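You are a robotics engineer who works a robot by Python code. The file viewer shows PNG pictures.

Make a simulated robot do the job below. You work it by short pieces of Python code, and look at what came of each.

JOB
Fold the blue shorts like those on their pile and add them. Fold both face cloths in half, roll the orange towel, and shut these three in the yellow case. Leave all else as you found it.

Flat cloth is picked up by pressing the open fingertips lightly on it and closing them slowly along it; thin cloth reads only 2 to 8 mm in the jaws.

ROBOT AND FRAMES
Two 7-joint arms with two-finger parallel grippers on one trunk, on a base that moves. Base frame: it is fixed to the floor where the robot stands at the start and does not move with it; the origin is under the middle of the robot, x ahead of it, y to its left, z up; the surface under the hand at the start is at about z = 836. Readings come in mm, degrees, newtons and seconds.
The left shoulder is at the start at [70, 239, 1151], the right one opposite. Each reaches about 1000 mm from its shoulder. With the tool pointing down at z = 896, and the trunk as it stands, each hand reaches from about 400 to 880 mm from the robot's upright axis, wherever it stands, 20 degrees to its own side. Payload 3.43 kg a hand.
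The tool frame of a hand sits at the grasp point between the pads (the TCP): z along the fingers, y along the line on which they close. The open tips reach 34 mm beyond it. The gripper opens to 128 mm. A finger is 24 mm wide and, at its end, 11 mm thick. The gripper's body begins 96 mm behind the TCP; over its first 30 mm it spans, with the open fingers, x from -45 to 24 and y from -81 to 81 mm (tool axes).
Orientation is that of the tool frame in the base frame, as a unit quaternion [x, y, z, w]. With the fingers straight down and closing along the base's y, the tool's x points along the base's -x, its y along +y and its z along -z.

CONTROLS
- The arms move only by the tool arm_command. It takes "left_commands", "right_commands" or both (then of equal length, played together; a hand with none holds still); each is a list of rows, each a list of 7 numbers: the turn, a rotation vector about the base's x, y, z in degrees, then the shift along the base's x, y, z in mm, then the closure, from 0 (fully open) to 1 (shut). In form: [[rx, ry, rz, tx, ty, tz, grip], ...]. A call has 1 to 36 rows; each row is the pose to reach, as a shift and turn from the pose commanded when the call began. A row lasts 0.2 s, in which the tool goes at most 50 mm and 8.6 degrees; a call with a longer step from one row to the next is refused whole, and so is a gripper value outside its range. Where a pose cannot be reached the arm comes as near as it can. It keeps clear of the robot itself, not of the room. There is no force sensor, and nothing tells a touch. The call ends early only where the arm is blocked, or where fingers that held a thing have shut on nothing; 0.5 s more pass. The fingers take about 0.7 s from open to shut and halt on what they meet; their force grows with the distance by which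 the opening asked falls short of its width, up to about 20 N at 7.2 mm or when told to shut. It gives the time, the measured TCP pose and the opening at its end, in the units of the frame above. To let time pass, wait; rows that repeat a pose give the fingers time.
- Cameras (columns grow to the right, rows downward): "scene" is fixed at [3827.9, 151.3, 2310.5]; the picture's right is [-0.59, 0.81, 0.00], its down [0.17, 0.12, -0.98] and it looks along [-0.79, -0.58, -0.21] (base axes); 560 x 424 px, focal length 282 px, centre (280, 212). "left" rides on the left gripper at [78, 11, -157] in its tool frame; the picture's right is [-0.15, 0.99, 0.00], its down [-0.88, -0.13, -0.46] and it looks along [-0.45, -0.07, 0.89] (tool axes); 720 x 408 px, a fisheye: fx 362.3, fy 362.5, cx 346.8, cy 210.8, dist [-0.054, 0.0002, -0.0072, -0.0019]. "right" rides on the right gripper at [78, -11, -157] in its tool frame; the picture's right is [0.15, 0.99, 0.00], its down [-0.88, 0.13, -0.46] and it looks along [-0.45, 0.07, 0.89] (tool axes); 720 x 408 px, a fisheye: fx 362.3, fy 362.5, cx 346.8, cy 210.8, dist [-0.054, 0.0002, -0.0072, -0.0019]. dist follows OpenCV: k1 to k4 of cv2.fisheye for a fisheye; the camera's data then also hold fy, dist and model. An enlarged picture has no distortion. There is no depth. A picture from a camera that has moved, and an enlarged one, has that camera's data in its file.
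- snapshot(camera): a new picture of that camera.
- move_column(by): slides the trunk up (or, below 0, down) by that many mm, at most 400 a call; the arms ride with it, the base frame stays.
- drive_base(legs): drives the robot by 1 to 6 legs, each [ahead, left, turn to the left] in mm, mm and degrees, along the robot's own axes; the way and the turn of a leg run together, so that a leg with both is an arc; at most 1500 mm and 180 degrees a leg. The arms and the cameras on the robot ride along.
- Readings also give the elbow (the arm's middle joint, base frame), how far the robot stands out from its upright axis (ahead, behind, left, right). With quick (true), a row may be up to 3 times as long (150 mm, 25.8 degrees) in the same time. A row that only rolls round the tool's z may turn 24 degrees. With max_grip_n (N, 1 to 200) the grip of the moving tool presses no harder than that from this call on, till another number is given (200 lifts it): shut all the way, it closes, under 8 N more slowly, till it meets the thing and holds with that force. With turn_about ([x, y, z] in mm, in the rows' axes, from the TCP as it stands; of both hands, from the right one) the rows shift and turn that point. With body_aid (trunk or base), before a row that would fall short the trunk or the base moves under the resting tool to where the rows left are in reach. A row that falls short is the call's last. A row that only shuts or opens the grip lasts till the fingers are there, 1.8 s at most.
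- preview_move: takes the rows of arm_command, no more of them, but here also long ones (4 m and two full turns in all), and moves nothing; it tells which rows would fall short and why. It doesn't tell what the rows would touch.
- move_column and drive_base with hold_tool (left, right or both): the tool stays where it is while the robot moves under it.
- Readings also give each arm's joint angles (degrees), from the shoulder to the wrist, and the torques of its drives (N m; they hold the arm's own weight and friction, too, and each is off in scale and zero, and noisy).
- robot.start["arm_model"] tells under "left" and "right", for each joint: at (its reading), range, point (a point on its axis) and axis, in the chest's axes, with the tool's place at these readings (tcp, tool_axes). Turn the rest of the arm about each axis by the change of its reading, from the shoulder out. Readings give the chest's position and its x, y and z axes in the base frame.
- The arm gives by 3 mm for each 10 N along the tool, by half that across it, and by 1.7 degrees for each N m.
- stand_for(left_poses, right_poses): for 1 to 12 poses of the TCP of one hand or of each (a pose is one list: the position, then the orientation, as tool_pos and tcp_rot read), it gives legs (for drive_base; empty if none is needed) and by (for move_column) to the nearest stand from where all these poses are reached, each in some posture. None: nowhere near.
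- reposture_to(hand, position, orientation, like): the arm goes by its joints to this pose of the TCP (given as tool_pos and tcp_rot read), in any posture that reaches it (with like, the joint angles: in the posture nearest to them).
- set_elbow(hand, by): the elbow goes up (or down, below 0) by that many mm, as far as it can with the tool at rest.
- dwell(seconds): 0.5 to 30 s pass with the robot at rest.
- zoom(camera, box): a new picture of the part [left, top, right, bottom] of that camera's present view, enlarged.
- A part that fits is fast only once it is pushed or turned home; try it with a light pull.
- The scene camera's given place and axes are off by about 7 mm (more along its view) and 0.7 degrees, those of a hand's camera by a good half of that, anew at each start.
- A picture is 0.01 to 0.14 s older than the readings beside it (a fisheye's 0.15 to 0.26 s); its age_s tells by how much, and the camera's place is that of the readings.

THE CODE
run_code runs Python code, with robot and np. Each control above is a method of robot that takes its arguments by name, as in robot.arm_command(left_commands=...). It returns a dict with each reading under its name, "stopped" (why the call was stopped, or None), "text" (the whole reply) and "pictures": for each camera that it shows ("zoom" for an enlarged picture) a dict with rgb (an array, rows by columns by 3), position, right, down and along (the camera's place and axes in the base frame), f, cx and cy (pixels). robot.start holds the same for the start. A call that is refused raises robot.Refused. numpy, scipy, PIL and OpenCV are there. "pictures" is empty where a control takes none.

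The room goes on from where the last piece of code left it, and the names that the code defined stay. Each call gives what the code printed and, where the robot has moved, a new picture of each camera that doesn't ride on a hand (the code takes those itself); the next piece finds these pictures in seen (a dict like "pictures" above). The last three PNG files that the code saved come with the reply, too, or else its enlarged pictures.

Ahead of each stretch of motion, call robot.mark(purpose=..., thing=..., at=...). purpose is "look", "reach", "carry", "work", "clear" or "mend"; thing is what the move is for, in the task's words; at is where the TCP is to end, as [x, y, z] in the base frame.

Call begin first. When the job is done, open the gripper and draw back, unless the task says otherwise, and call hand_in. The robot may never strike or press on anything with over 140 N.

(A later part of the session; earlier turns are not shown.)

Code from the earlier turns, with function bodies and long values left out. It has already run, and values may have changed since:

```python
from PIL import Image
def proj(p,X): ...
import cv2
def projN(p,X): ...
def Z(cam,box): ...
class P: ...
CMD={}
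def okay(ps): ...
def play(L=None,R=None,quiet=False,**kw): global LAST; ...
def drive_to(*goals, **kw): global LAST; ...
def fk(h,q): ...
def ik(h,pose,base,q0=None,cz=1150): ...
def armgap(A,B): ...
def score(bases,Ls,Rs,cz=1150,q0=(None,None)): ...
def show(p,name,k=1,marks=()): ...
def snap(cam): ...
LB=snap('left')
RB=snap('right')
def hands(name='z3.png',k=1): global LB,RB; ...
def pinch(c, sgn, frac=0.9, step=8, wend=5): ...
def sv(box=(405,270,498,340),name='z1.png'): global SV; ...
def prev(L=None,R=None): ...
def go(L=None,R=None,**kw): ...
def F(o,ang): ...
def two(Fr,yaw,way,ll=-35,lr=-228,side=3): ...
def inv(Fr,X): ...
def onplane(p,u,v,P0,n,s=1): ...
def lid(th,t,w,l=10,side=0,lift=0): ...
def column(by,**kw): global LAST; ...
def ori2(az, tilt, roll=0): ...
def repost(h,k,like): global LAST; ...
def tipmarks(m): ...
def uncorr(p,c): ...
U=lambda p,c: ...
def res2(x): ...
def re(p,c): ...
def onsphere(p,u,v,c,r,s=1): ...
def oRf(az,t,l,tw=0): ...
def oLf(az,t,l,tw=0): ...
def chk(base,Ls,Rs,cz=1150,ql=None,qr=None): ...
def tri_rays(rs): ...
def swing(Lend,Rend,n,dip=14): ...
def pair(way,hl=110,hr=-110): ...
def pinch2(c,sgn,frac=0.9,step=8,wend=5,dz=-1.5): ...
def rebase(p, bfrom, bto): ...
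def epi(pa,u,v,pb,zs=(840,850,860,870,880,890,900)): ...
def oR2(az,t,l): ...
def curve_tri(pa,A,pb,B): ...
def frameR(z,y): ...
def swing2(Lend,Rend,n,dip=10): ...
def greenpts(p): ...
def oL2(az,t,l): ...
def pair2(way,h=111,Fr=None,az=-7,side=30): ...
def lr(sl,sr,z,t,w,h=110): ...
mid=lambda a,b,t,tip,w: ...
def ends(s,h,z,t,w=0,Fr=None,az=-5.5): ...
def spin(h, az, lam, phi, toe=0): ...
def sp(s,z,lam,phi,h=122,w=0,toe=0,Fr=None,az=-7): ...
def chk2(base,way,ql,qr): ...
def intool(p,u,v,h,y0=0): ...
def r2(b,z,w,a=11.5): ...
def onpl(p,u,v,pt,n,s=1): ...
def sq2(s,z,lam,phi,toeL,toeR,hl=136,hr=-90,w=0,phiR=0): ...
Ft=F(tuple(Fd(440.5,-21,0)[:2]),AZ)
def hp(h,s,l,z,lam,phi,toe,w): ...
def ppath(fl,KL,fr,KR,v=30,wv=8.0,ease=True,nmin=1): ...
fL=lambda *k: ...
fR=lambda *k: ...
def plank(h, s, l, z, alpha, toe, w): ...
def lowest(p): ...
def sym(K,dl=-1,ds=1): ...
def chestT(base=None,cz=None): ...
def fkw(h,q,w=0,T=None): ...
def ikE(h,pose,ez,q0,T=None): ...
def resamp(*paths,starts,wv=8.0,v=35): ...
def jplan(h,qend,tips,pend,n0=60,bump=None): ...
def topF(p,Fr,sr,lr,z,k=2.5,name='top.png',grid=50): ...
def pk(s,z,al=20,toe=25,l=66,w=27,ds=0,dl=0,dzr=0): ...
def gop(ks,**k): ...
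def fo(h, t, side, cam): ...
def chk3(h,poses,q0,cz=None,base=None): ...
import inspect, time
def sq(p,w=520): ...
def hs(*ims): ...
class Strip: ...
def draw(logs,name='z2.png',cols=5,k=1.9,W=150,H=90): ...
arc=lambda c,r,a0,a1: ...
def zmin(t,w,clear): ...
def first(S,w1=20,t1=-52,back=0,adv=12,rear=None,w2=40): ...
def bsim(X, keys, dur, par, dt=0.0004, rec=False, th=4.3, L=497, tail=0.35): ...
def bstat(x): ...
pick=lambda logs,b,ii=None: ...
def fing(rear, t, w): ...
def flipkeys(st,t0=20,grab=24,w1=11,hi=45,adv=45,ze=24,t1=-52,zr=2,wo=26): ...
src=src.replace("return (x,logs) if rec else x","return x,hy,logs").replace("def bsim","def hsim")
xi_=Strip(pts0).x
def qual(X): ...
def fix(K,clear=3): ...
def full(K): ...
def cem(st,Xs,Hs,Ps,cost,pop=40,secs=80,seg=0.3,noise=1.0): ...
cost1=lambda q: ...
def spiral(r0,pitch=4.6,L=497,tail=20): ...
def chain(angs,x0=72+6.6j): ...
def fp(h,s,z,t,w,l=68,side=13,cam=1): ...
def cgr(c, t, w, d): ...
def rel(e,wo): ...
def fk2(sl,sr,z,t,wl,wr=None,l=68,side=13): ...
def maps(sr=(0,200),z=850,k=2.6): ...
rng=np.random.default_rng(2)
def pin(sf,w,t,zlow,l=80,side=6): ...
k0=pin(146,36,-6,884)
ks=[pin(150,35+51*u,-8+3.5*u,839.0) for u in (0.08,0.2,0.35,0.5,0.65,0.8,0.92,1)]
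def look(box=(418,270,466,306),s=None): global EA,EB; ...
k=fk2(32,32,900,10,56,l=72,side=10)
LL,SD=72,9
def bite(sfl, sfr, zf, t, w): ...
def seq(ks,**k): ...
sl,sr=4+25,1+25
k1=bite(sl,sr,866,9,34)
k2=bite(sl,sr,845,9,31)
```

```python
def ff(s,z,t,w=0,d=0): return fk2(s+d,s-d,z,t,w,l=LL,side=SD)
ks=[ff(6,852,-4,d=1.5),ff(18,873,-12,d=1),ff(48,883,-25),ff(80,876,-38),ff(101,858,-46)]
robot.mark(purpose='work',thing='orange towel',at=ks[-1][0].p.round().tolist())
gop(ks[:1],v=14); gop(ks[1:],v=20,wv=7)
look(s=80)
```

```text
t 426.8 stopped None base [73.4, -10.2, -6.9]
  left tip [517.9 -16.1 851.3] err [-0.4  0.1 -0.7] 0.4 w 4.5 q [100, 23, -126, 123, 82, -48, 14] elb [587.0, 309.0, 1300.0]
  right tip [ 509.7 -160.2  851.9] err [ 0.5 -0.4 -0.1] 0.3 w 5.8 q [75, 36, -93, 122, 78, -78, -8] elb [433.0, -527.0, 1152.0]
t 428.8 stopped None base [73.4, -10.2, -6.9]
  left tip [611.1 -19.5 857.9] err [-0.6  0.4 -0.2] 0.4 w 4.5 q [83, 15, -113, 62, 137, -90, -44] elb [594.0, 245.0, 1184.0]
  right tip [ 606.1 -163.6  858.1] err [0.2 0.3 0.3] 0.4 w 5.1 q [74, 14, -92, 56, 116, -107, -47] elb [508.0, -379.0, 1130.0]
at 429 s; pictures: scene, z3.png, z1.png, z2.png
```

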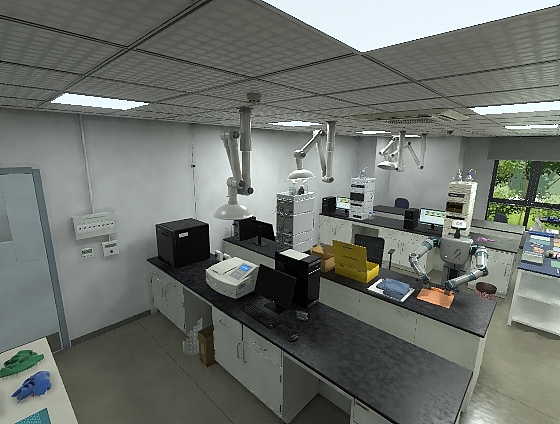

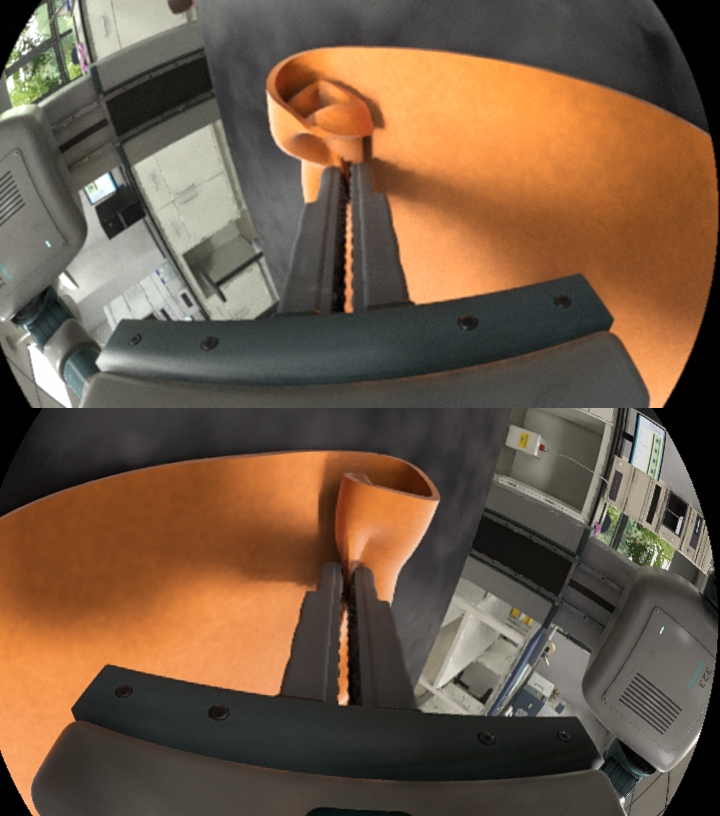

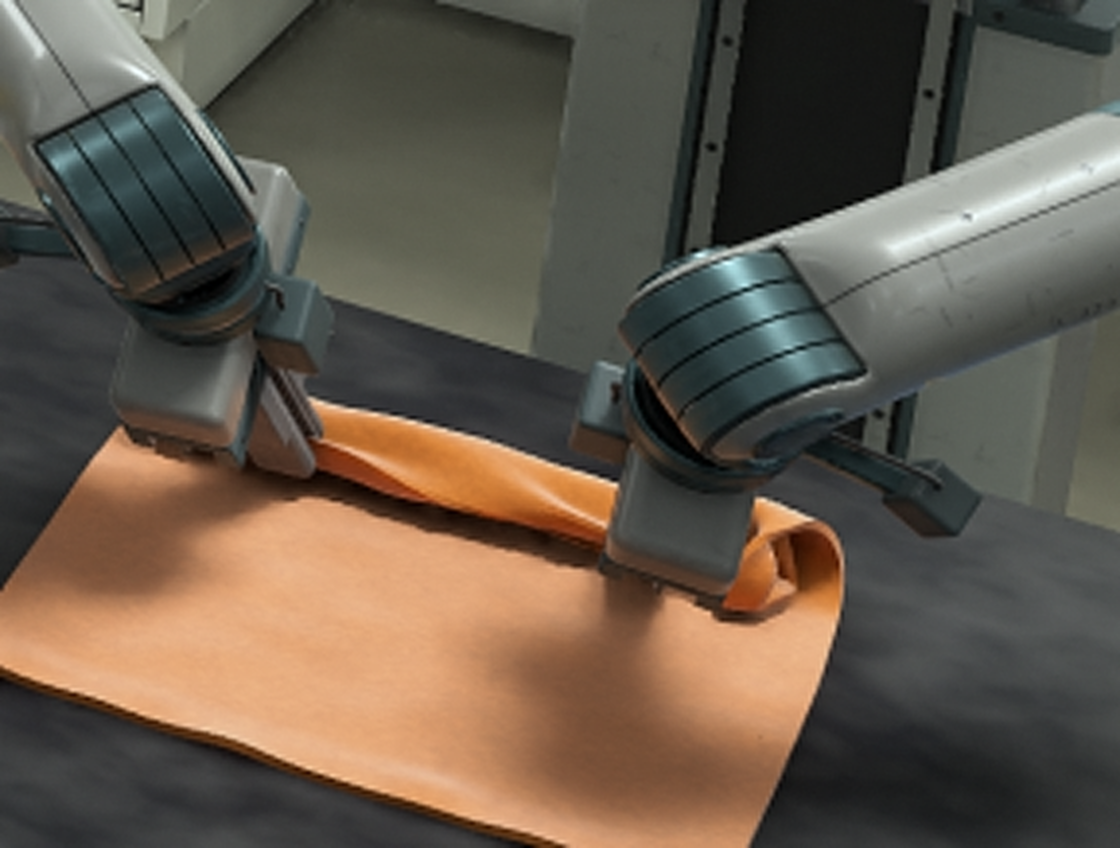

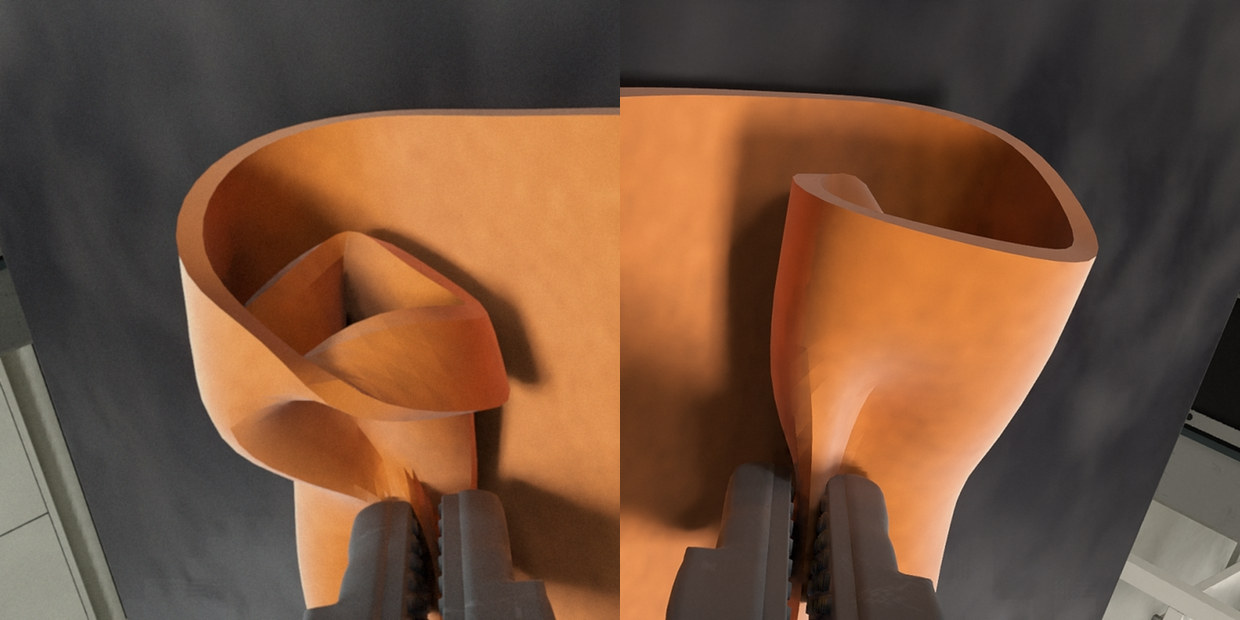

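```python
k=ff(72,905,8,46)
robot.mark(purpose='reach',thing='orange towel',at=k[0].p.round().tolist())
seq([ff(98,862,-46,16),ff(98,864,-46,20)],max_grip_n=200)
gop([ff(119,873,-44,26),ff(122,898,-28,38),k],v=30,wv=8)
look(s=80); maps((0,180))
```

```text
t 430.3 stopped None base [73.4, -10.2, -6.9]
  left tip [608.8 -19.7 863.5] err [ 0.1  0.2 -0.7] 0.5 w 19.5 q [84, 15, -112, 63, 137, -90, -43] elb [594.0, 248.0, 1187.0]
  right tip [ 603.2 -163.2  863.5] err [ 0.4  0.6 -0.4] 0.3 w 20.2 q [74, 15, -91, 57, 116, -107, -45] elb [507.0, -384.0, 1132.0]
t 432.9 stopped None base [73.4, -10.2, -6.9]
  left tip [581.8 -19.3 904.4] err [-0.7 -0.5 -0.6] 0.7 w 45.4 q [108, 22, -126, 124, 76, -50, 18] elb [577.0, 307.0, 1356.0]
  right tip [ 576.6 -163.1  905. ] err [-0.3 -0.5 -0.1] 0.1 w 45.1 q [82, 36, -94, 123, 73, -77, -7] elb [443.0, -528.0, 1197.0]
at 433 s; pictures: scene, z1.png, z2.png, top.png
```

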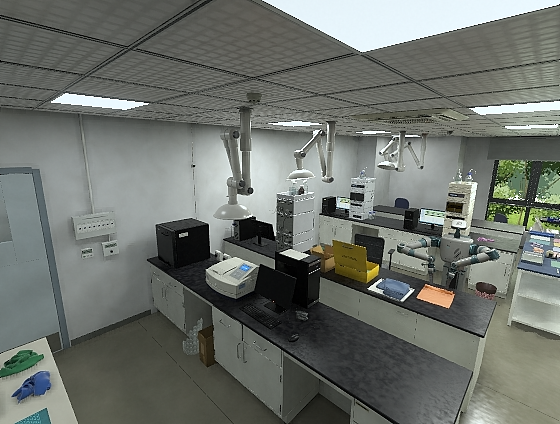

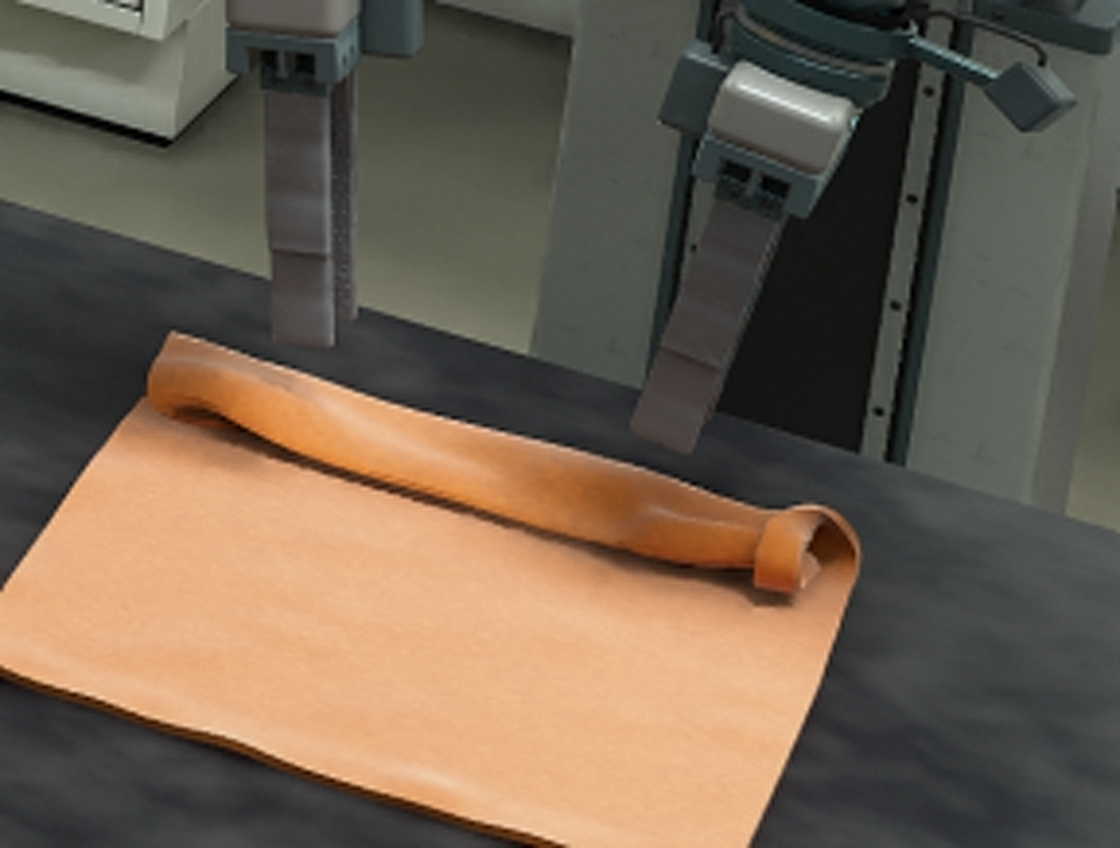

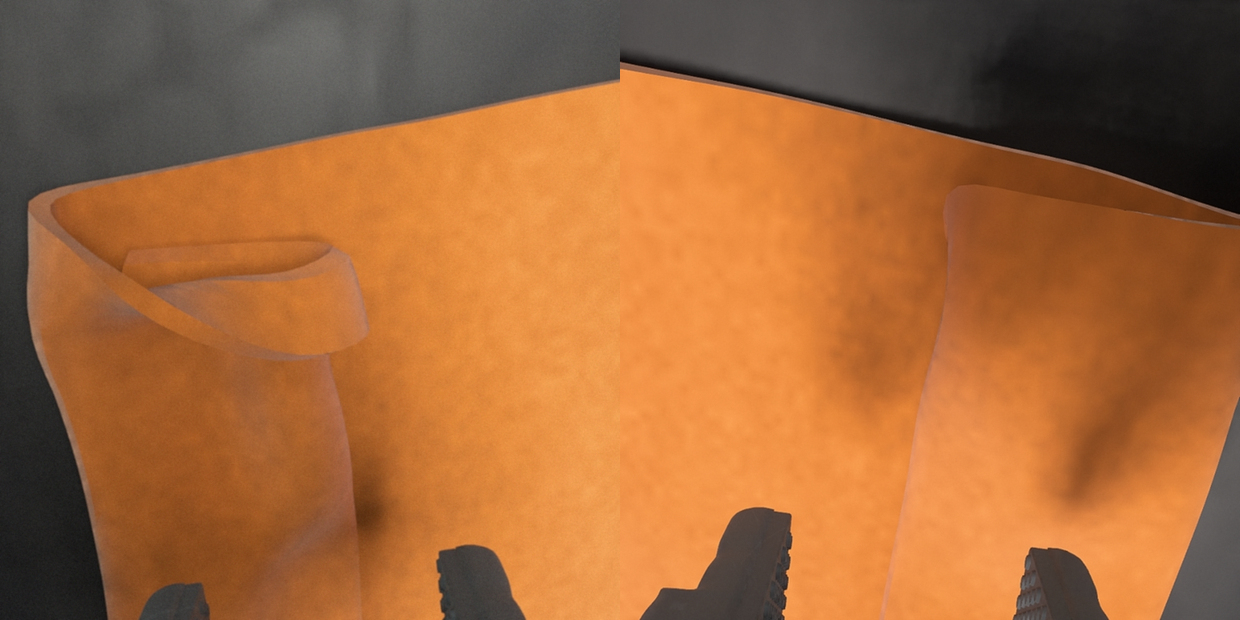

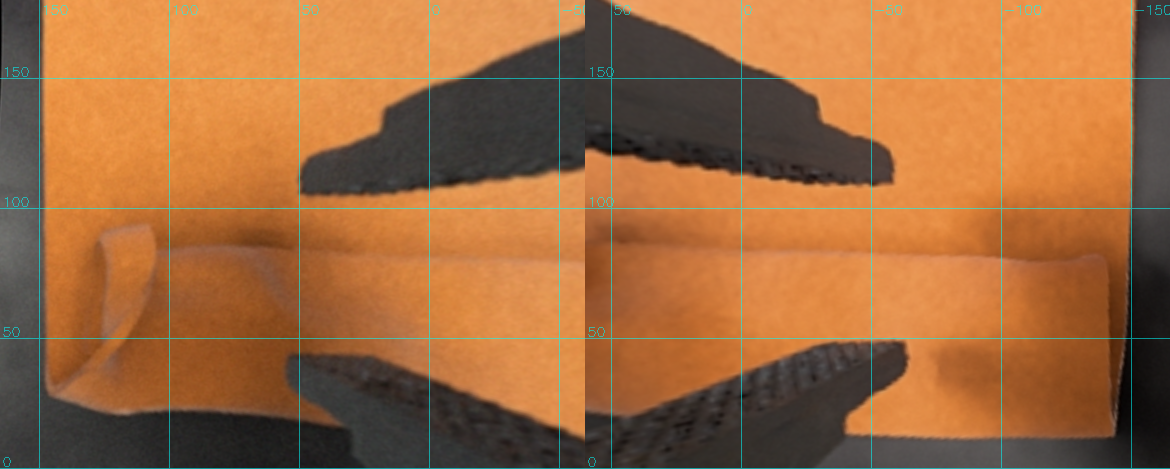

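```python
sl,sr=21+29,13+29
k1=bite(sl-2,sr-2,876,13,38); k2=bite(sl,sr,848.5,14,36)
robot.mark(purpose='reach',thing='orange towel',at=k2[0].p.round().tolist())
gop([k1,k2],v=22)
cl=lambda k: tuple(P(p.p,p.R,0) for p in k)
seq([bite(sl,sr,848.5,13,31),bite(sl,sr,848.5,10,26),bite(sl,sr,848.5,6,21),bite(sl,sr,848.5,2,16),bite(sl,sr,849,0,13),cl(bite(sl,sr,849,0,13))],max_grip_n=8)
look(s=45)
```

```text
t 435.1 stopped None base [73.4, -10.2, -6.9]
  left tip [542.4 -17.5 845.9] err [-1.  -0.3 -0.1] 0.4 w 35.2 q [99, 20, -128, 131, 52, -58, 38] elb [592.0, 287.0, 1293.0]
  right tip [ 529.2 -161.   845.9] err [-0.3 -0.4 -0.1] 0.1 w 37.1 q [75, 38, -99, 132, 54, -76, 4] elb [427.0, -534.0, 1149.0]
t 437.4 stopped None base [73.4, -10.2, -6.9]
  left tip [553.5 -17.4 850.4] err [-0.7  0.1 -0.5] 0.3 w 5.4 q [100, 22, -126, 120, 80, -48, 12] elb [587.0, 306.0, 1305.0]
  right tip [ 540.2 -160.8  850.6] err [-0.2  0.2 -0.3] 0.2 w 5.4 q [78, 36, -98, 120, 76, -74, -8] elb [441.0, -524.0, 1172.0]
at 437 s; pictures: scene, z3.png, z1.png, z2.png
```

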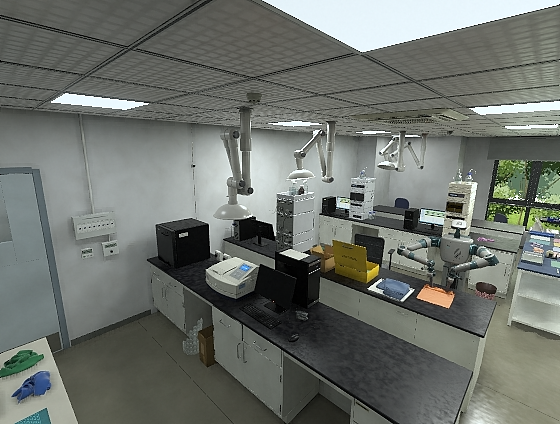

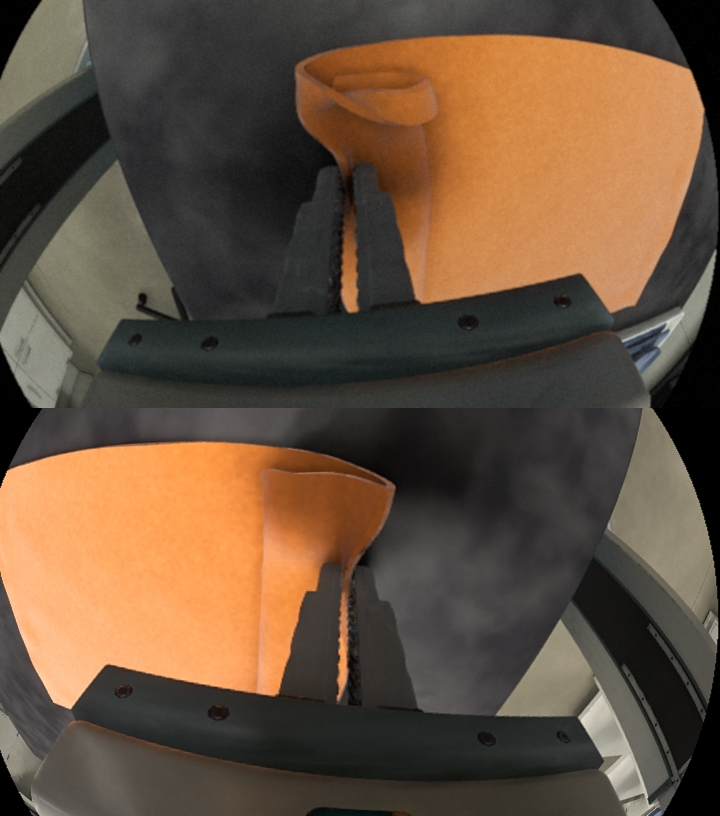

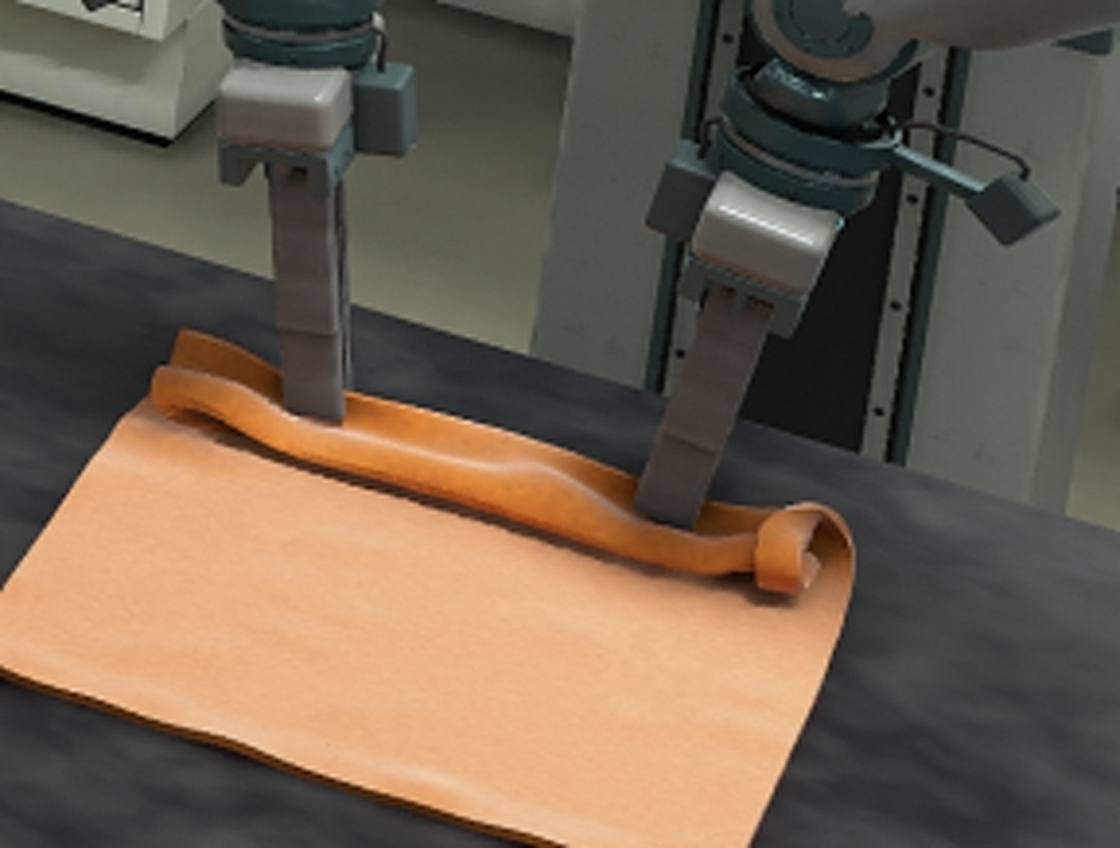

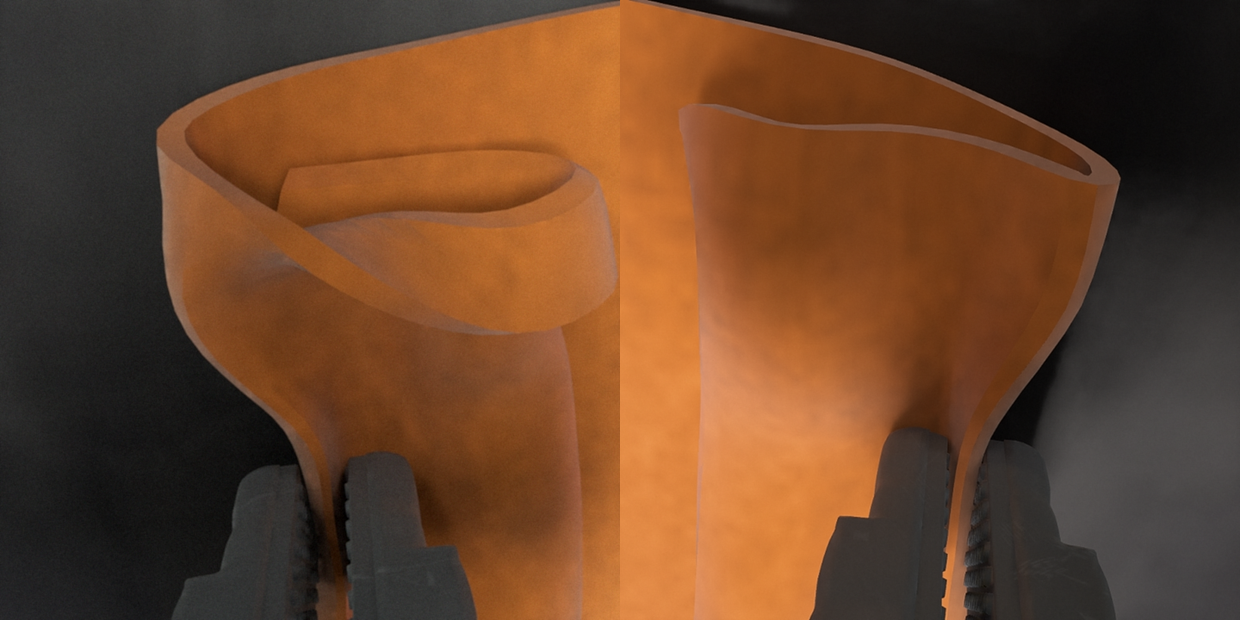

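```python
ks=[ff(6,853,-3,d=2.5),ff(18,873,-12,d=2),ff(50,883,-24,d=1),ff(84,877,-37),ff(108,859,-45)]
robot.mark(purpose='work',thing='orange towel',at=ks[-1][0].p.round().tolist())
gop(ks[:1],v=16); gop(ks[1:],v=20,wv=7)
look(s=85)
```

```text
t 438.6 stopped None base [73.4, -10.2, -6.9]
  left tip [519.7 -16.1 852.6] err [ 0.5  0.  -0.4] 0.4 w 5.8 q [100, 23, -126, 123, 81, -49, 15] elb [587.0, 308.0, 1301.0]
  right tip [ 509.1 -159.4  852.2] err [ 0.7  0.4 -0.7] 0.3 w 5.4 q [78, 36, -98, 124, 77, -75, -6] elb [439.0, -526.0, 1169.0]
t 441.4 stopped None base [73.4, -10.2, -6.9]
  left tip [618.5 -20.3 858.4] err [-0.3 -0.1 -0.6] 0.2 w 5.1 q [83, 14, -112, 61, 136, -90, -44] elb [594.0, 243.0, 1186.0]
  right tip [ 613.2 -163.6  858.3] err [ 0.3  0.6 -0.6] 0.3 w 5.1 q [75, 13, -94, 54, 117, -105, -48] elb [510.0, -375.0, 1139.0]
at 441 s; pictures: scene, z3.png, z1.png, z2.png
```

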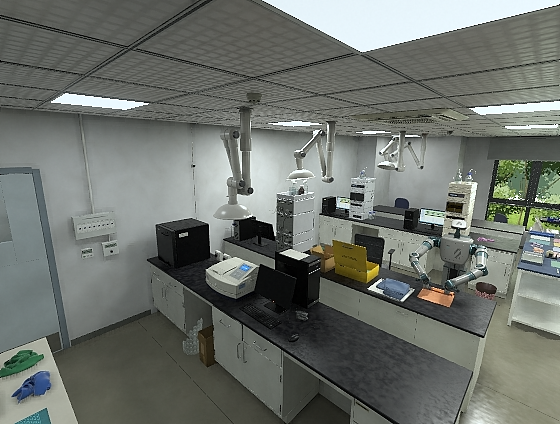

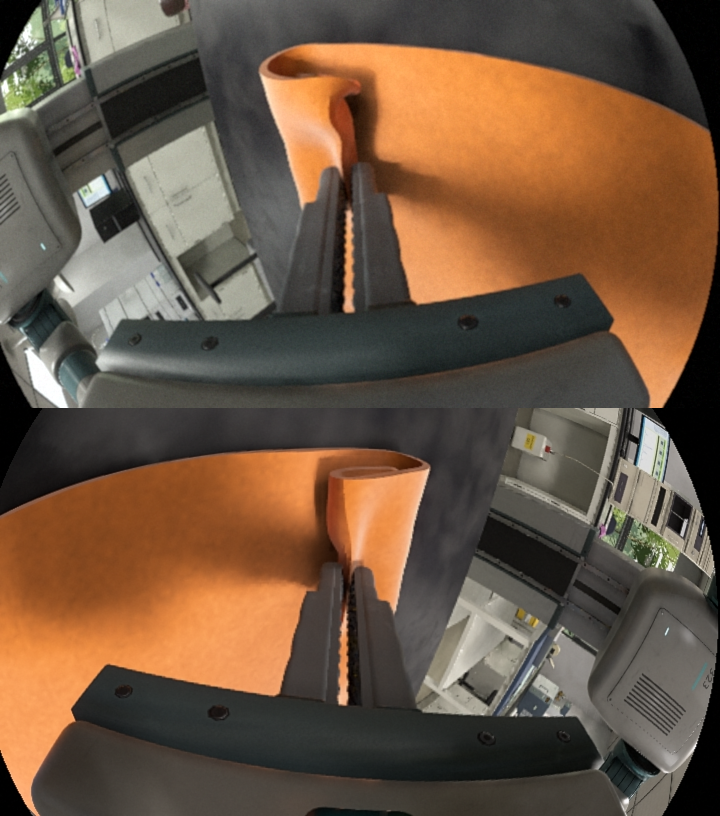

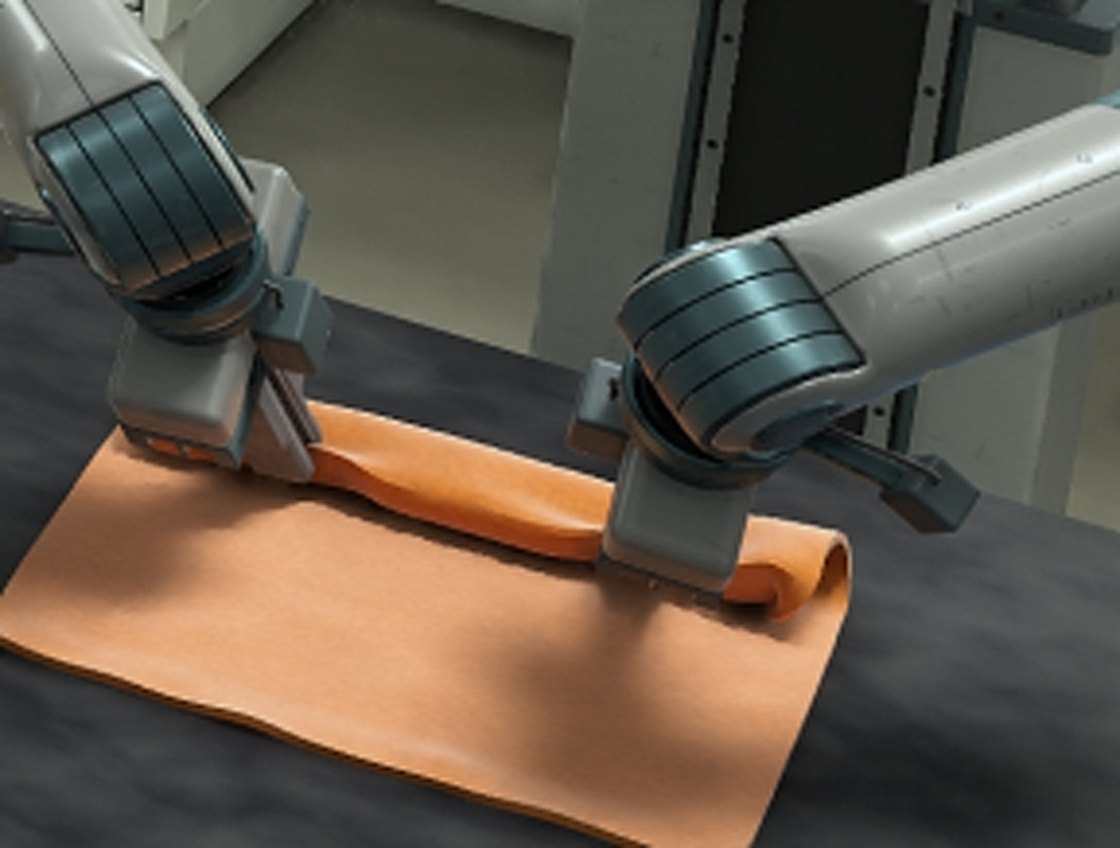

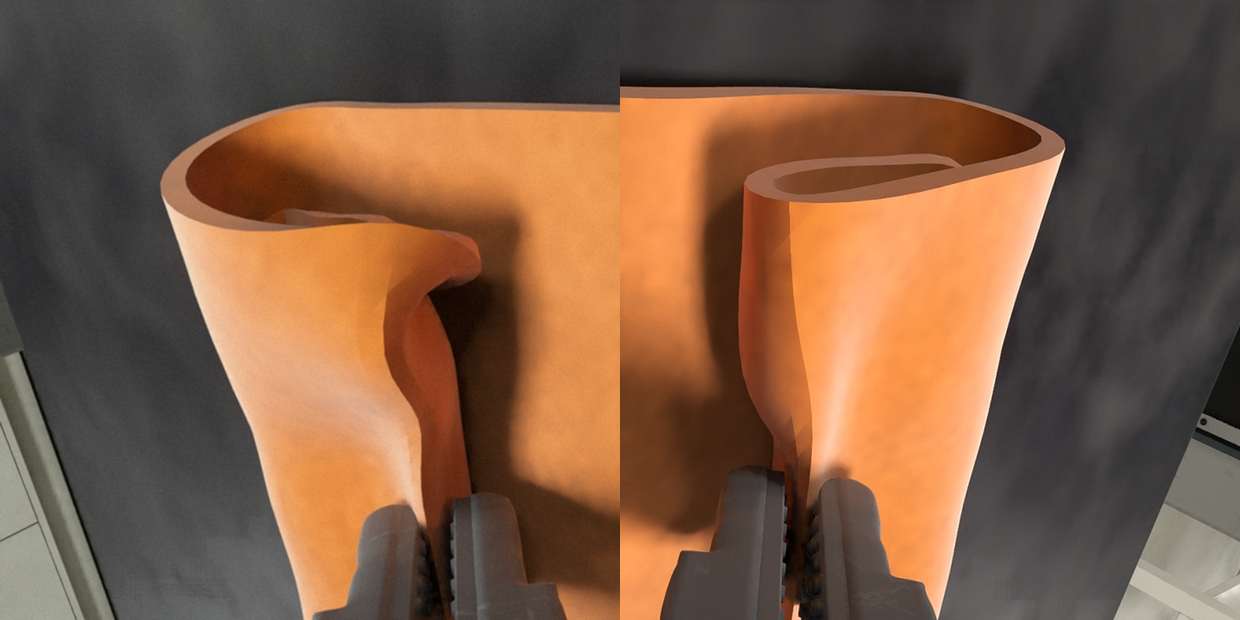

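```python
def sideF(p,l,sr,zr=(830,905),k=4):
    s=np.arange(sr[0],sr[1],1/k); z=np.arange(zr[1],zr[0],-1/k); Sg,Zg=np.meshgrid(s,z)
    o=Ft(0,l,0); es=Ft(1,l,0)-o; X=o+Sg[...,None]*es; X[...,2]=Zg
    uv=np.array(projN(p,X))
    if uv.shape[0]==2 and uv.ndim==3: U,V=uv
    else: uv=uv.reshape(X.shape[0],X.shape[1],-1); U,V=uv[...,0],uv[...,1]
    im=cv2.remap(np.ascontiguousarray(p['rgb']),U.astype(np.float32),V.astype(np.float32),cv2.INTER_CUBIC); ov=im.copy()
    for g in range(int(np.ceil(sr[0]/20))*20,int(sr[1]),20):
        x=int((g-sr[0])*k); cv2.line(ov,(x,0),(x,im.shape[0]),(0,255,255),1); cv2.putText(ov,str(g),(x+2,12),0,0.4,(0,255,255),1)
    for g in range(836,zr[1],20):
        y=int((zr[1]-g)*k); cv2.line(ov,(0,y),(im.shape[1],y),(0,255,255),1)
    return cv2.addWeighted(im,0.55,ov,0.45,0)
def sides(sr,name='z2.png'): Image.fromarray(np.vstack([sideF(LB,146,sr),sideF(RB,-149,sr)])).save(name)
sides((0,200)); maps((0,180),z=856)
```

```text
at 441 s; pictures: z2.png, top.png
```

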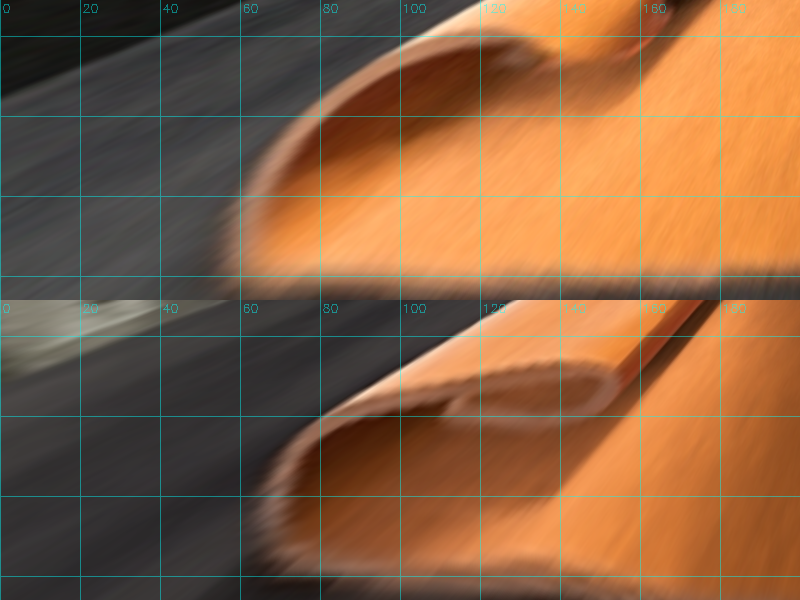

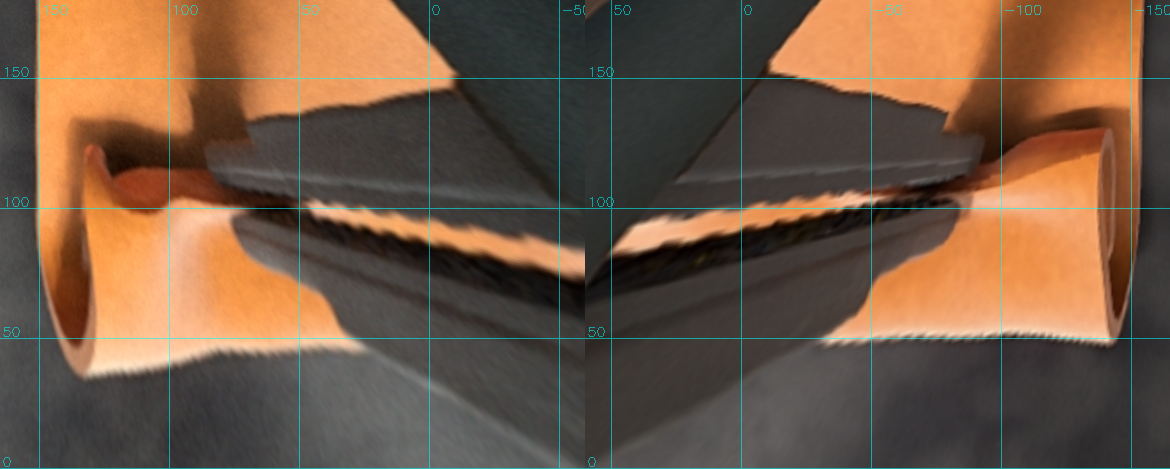

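```python
s3=src.replace("def hsim","def gsim")
s3=s3.replace("xf=np.zeros((2,Bn*N),f32)","xf=np.zeros((4,Bn*N),f32); wl=keys[:,0,:,3].T.copy(); Fn=np.zeros((4,Bn))")
s3=s3.replace("sg=np.array([-1,1],f32)[:,None]","sg=np.array([-1,1,-1,1],f32)[:,None]; gi=[0,0,1,1]")
s3=s3.replace("""g=keys[:,ki]+(keys[:,ki+1]-keys[:,ki])*f32((k+1)/n); zf=(-1j*np.exp(1j*np.radians(g[:,2]))).astype(np.complex64)
                c=(g[:,0]+1j*g[:,1]+sg*(g[:,3]/2+5.5)*zf*1j-65*zf).astype(np.complex64)""",
"""g=(keys[:,ki]+(keys[:,ki+1]-keys[:,ki])*f32((k+1)/n)).transpose(2,1,0); Fg=np.minimum(Fn[0::2],Fn[1::2])
                wl=np.maximum(g[3],wl-dt*90*np.clip(1-Fg/1.2e6,-0.3,1)); zf=(-1j*np.exp(1j*np.radians(g[2][gi]))).astype(np.complex64)
                c=(g[0][gi]+1j*g[1][gi]+sg*(wl[gi]/2+5.5)*zf*1j-65*zf).astype(np.complex64)""")
s3=s3.replace("*zf.conj()[None,:,None]","*zf.conj()[:,:,None]").replace("z_=zf[fb]","z_=zf[a_,fb]").replace("q*(zf-pl[1])[fb]","q*(zf-pl[1])[a_,fb]")
s3=s3.replace("np.add.at(fr,FI,((Nn-1j*kt*s)*nn).astype(np.complex64))","np.add.at(fr,FI,((Nn-1j*kt*s)*nn).astype(np.complex64)); Fn=0.9*Fn+0.1*np.bincount(a_*Bn+fb,Nn,4*Bn).reshape(4,Bn)\n                else: Fn=Fn*0")
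s3=s3.replace("keys[:,ki+1].copy() if on else None","np.concatenate([keys[:,ki+1,:,:3],wl.T[:,:,None]],2) if on else None")
exec(s3)
ds_=inspect.getsource(draw).replace("if g is not None:\n","for g in ([] if g is None else np.reshape(g,(-1,4))):\n").replace("def draw","def draw2"); exec(ds_)
def sb(sf,zf,t,w,wc=None):
    u=np.radians(t); return (sf-w/2*np.cos(u),zf-(w/2*np.sin(u) if t>0 else (w/2+11)*np.sin(u)),t,w if wc is None else wc)
AWAY=(0,200,0,40)
def cycle(X,H,Ps,hold,nl,dep,short,hand=True,endz=22):
    st=bstat(X); KK=[]
    for b,s in enumerate(st):
        s0=s[0]; sf=s0+dep; zf=nl*4.3; h=hold[b] if hold is not None else AWAY; W=s[1]-s0
        o=(h[0]-3,h[1]+5,h[2],h[3]+14) if hold is not None else AWAY; o2=(o[0]+28,o[1]+14,o[2],o[3]) if hold is not None else AWAY; o3=(o2[0]+10,o2[1]+70,o2[2],o2[3])
        wq=nl*4.3; e=(s0+short,endz,-45,0); t=np.degrees(np.arcsin((zf-1.5)/(dep+18)))
        p0=sb(sf,zf+45,t,dep+7); p1=sb(sf,zf,t,dep+7); p2=sb(sf,zf,3,wq+4); p3=sb(sf,zf,0,wq,0); a=p3[0]; hi=max(34,0.42*(e[0]-a)+8)
        hh=(h[0],h[1],h[2],0) if hold is not None else h
        KK.append([[p0,h],[p1,hh],[p2,hh],[p3,hh],[p3,o],[p3,o2],[(a+0.12*(e[0]-a),hi*0.8,-12,0),o3],[(a+0.43*(e[0]-a),hi,-24,0),o3],[(a+0.77*(e[0]-a),hi*0.9,-37,0),o3],[e,o3]])
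    X,H,lg=gsim(X,KK,[0.3,0.45,0.25,0.15,0.25,0.3,0.3,0.3,0.3],Ps,hs0=H,rec=True,tail=0)
    return X,H,[tuple(g[0]) for g in lg[8][1]],lg
def release(X,H,Ps,hold):
    KK=[[[h,AWAY],[(h[0]-3,h[1]+5,h[2],h[3]+14),AWAY],[(h[0]+25,h[1]+16,h[2],h[3]+14),AWAY],[(h[0]+30,h[1]+80,h[2],h[3]+14),AWAY]] for h in hold]
    return gsim(X,KK,[0.2,0.3,0.3],Ps,hs0=H,rec=True,tail=0.7)
PG=[(12.7,0.3,0.6,1.0,0.003),(13.5,0.3,0.4,1.0,0.008),(12.7,0.3,0.9,1.0,0.008)]
Xg,Hg,_=hsim(np.tile(xi_,(3,1)),np.zeros((3,1,4)),[],PG,tail=0.4)
X1,H1,h1,lg1=cycle(Xg,Hg,PG,None,2,25,117); X1,H1,lgr=release(X1,H1,PG,h1); print(qual(X1).round(1)[:,[0,1,3,4,5]])
X2,H2,h2,lg2=cycle(X1,H1,PG,None,3,29,126); print(qual(X2).round(1)[:,[0,1,3,4,5]])
X2r,H2r,lgr2=release(X2,H2,PG,h2); print(qual(X2r).round(1)[:,[0,1,3,4,5]])
draw2(sum([pick(lg1,b,(8,))+pick(lgr,b,(3,))+pick(lg2,b,(2,6,8))+pick(lgr2,b,(3,)) for b in range(3)],[]),cols=6,k=1.5)
```

```text
[[201.1 300.9   1.   71.   19.8]
 [203.7 294.4   1.   72.3  20.6]
 [203.2 298.9   1.   70.9  19.8]]
[[204.6 234.7   1.5  72.2  34.8]
 [204.6 229.7   1.5  71.8  34.5]
 [197.5 240.6   1.4  67.7  32.4]]
[[207.3 234.6   1.5  76.5  21.9]
 [206.3 229.7   1.5  77.7  22.8]
 [196.7 242.    1.5  71.1  21.9]]
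at 441 s; pictures: z2.png
```

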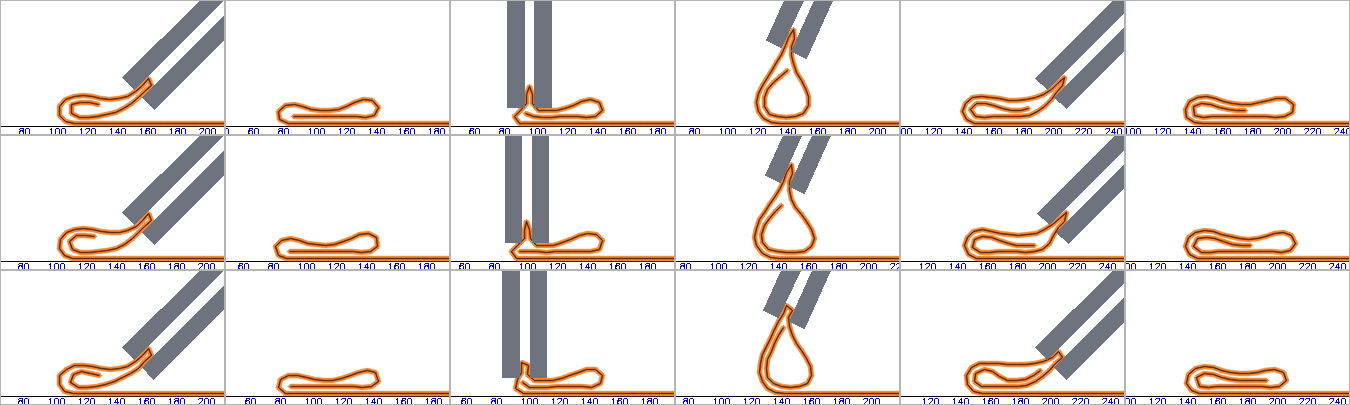

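```python
def cem2(st,Xs,Hs,Ps,hold,cost,pop=40,secs=85,seg=0.3):
    t0=time.time(); V=len(Xs); hold=np.array(hold)
    while time.time()-t0<secs:
        mu,sd=st['mu'],st['sd']; e=rng.standard_normal((pop,)+mu.shape); e[:,1:]=0.75*e[:,1:]+0.66*e[:,:-1]; K=mu+sd*e; K[0]=mu
        K[...,2]=np.clip(K[...,2],-52,45); K[...,1]=np.maximum(K[...,1],7+16*np.abs(np.sin(np.radians(K[...,2]))))
        KK=mk2(np.repeat(K,V,0),np.tile(hold,(pop,1)))
        X,_,_=gsim(np.tile(Xs,(pop,1)),KK,[seg]*(KK.shape[1]-1),np.tile(Ps,(pop,1)),hs0=np.tile(Hs,(pop,1)),tail=0.5)
        q=qual(X); J=cost(q).reshape(pop,V); J=0.7*J.mean(1)+0.3*J.max(1); o=np.argsort(J)[:pop//5]; w=np.log(len(o)+0.5)-np.log(np.arange(1,len(o)+1)); w/=w.sum()
        nm=(K[o]*w[:,None,None]).sum(0); st['sd']=np.sqrt(0.8*sd**2+0.2*(((K[o]-mu)**2)*w[:,None,None]).sum(0)); st['mu']=nm; st['best']=K[o[0]]; st['hist'].append((round(J[0]),round(J[o[0]])))
    print(st['hist'])
def mk2(K,hold):
    B_=len(K); A_=np.concatenate([K,np.zeros((B_,K.shape[1],1))],2); A_[...,0]+=hold[:,None,0]; e=A_[:,-1]; u=np.radians(e[:,2]); up=np.c_[-np.sin(u),np.cos(u),0*u,0*u]
    o=e+np.c_[0*u,6*np.abs(np.sin(u)),0*u,22+0*u]; o2=o+32*up; o3=o2+[0,50,0,0]
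    A_=np.concatenate([hold[:,None],A_,o[:,None],o2[:,None],o3[:,None]],1); return np.stack([A_,np.broadcast_to(np.array(AWAY,float),A_.shape)],2)
cost2=lambda q: q[:,0]+0.02*q[:,1]+15*np.maximum(q[:,2]-0.3,0)+20*q[:,6]+25*np.maximum(1.4-q[:,3],0)
B2=dict(mu=np.array([[-15,30,-35],[-40,45,-20],[-60,40,-20],[-45,28,-35],[-30,22,-45]],float),sd=np.tile([22,14,22.],(5,1)),hist=[])
cem2(B2,X2,H2,np.array(PG),h2,cost2,pop=30,secs=100)
def view2(K):
    KK=mk2(np.tile(K,(3,1,1)),np.array(h2)); X,H,lg=gsim(X2,KK,[0.3]*(KK.shape[1]-1),PG,hs0=H2,rec=True,tail=0.6); print(K.round().tolist()); print(qual(X).round(1)[:,[0,1,2,3,4,5]])
    draw2(sum([pick(lg,b,(0,1,2,3,4,8)) for b in range(3)],[]),cols=6,k=1.5)
view2(B2['best'])
```

```text
[(220, 209), (211, 208), (210, 208), (208, 207), (210, 209), (211, 208), (209, 208), (209, 208), (208, 206), (209, 209), (209, 207), (210, 206), (208, 200), (209, 206), (210, 207), (211, 206), (208, 204), (207, 207), (202, 202), (203, 194)]
[[7.0, 20.0, -52.0], [1.0, 24.0, -52.0], [-89.0, 54.0, -5.0], [-101.0, 35.0, -14.0], [-21.0, 14.0, -20.0]]
[[188.9 258.9   0.6   1.5  58.6  33. ]
 [186.9 283.9   0.6   1.1  53.2  34.8]
 [175.  288.8   0.6   1.5  45.5  31.8]]
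at 441 s; pictures: z2.png
```

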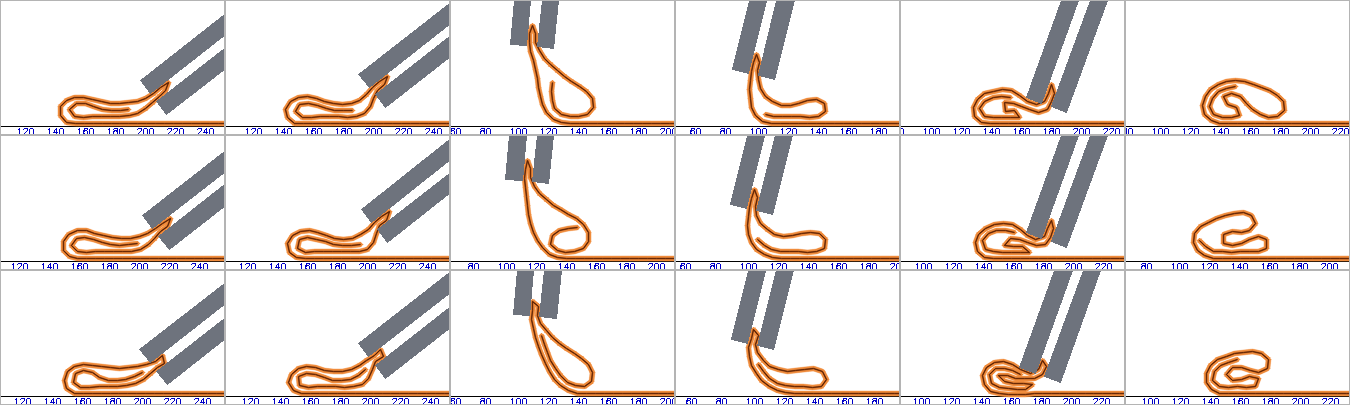

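```python
def fin(X):
    out=[]
    for a in X:
        c=a.mean(); an=np.unwrap(np.angle(a-c)); d=np.diff(an); ev=np.sqrt(np.linalg.eigvalsh(np.cov([a.real,a.imag]))); tn=np.diff(a)
        out.append([(an[-1]-an[0])/2/np.pi,np.angle(tn[1:]*tn[:-1].conj()).sum()/2/np.pi,ev[0]/ev[1],np.ptp(a.real)+4.3,np.ptp(a.imag)+4.3])
    return np.array(out).round(2)
X,H=X2r,H2r; LG=[[] for _ in PG]
for nl,dep,short in ((4,32,135),(5,34,142),(6,36,148)):
    X,H,h,lg=cycle(X,H,PG,None,nl,dep,short,endz=26); X,H,lr=release(X,H,PG,h); print(qual(X).round(1)[:,[0,1,3,4,5]].tolist())
    for b in range(3): LG[b]+=pick(lg,b,(2,))+pick(lr,b,(3,))
print(fin(X)); Xflat,Hflat=X,H
draw2(sum(LG,[]),cols=6,k=1.5)
```

```text
[[214.1, 168.3, 2.0, 85.5, 25.8], [213.8, 164.3, 2.0, 85.0, 26.0], [213.4, 169.9, 2.0, 84.5, 26.2]]
[[213.1, 167.3, 2.0, 85.5, 25.6], [213.7, 159.8, 2.0, 84.6, 26.7], [211.4, 172.5, 2.0, 84.9, 26.0]]
[[213.1, 167.3, 2.0, 85.5, 25.6], [213.7, 159.8, 2.0, 84.6, 26.7], [211.4, 172.5, 2.0, 84.9, 26.0]]
[[  0.51   2.01   0.09 244.86  25.78]
 [  0.51   2.     0.1  236.44  26.85]
 [  0.5    2.     0.1  249.45  26.14]]
at 441 s; pictures: z2.png
```

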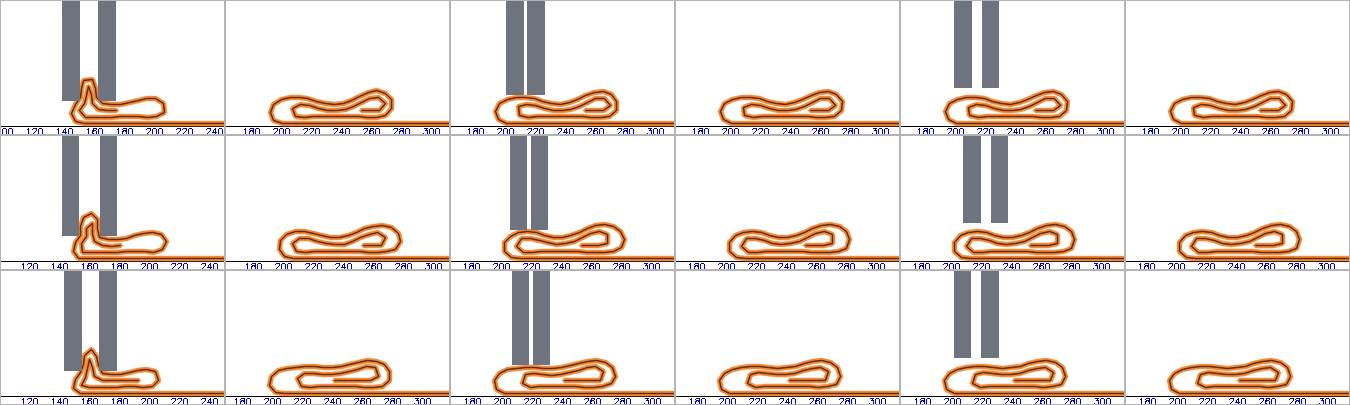

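```python
B2['mu']=B2['best'].copy(); B2['sd']=np.tile([12,7,14.],(5,1)); B2['hist']=[]
cem2(B2,X2,H2,np.array(PG),h2,cost2,pop=30,secs=170)
KK=None; view2(B2['mu']); import shutil; shutil.copy('z2.png','z1.png')
```

```text
[(194, 194), (204, 191), (207, 200), (192, 192), (206, 193), (206, 197), (195, 195), (194, 194), (196, 195), (195, 195), (195, 194), (225, 194), (220, 196), (195, 193), (194, 193), (212, 194), (194, 194), (195, 194), (195, 194), (195, 192), (193, 193), (194, 192), (193, 193), (192, 191), (199, 191), (198, 190), (199, 191), (198, 191), (192, 187), (212, 190), (212, 189), (189, 189), (190, 187), (190, 189), (191, 187)]
[[-40.0, 52.0, -27.0], [-22.0, 36.0, 7.0], [-79.0, 54.0, 8.0], [-107.0, 37.0, -13.0], [-30.0, 19.0, -20.0]]
[[181.7 269.5   0.6   1.5  53.4  31.1]
 [176.8 271.4   0.6   1.5  50.1  31.3]
 [177.1 282.9   0.6   1.5  48.7  31.4]]
at 441 s; pictures: z2.png, z1.png
```

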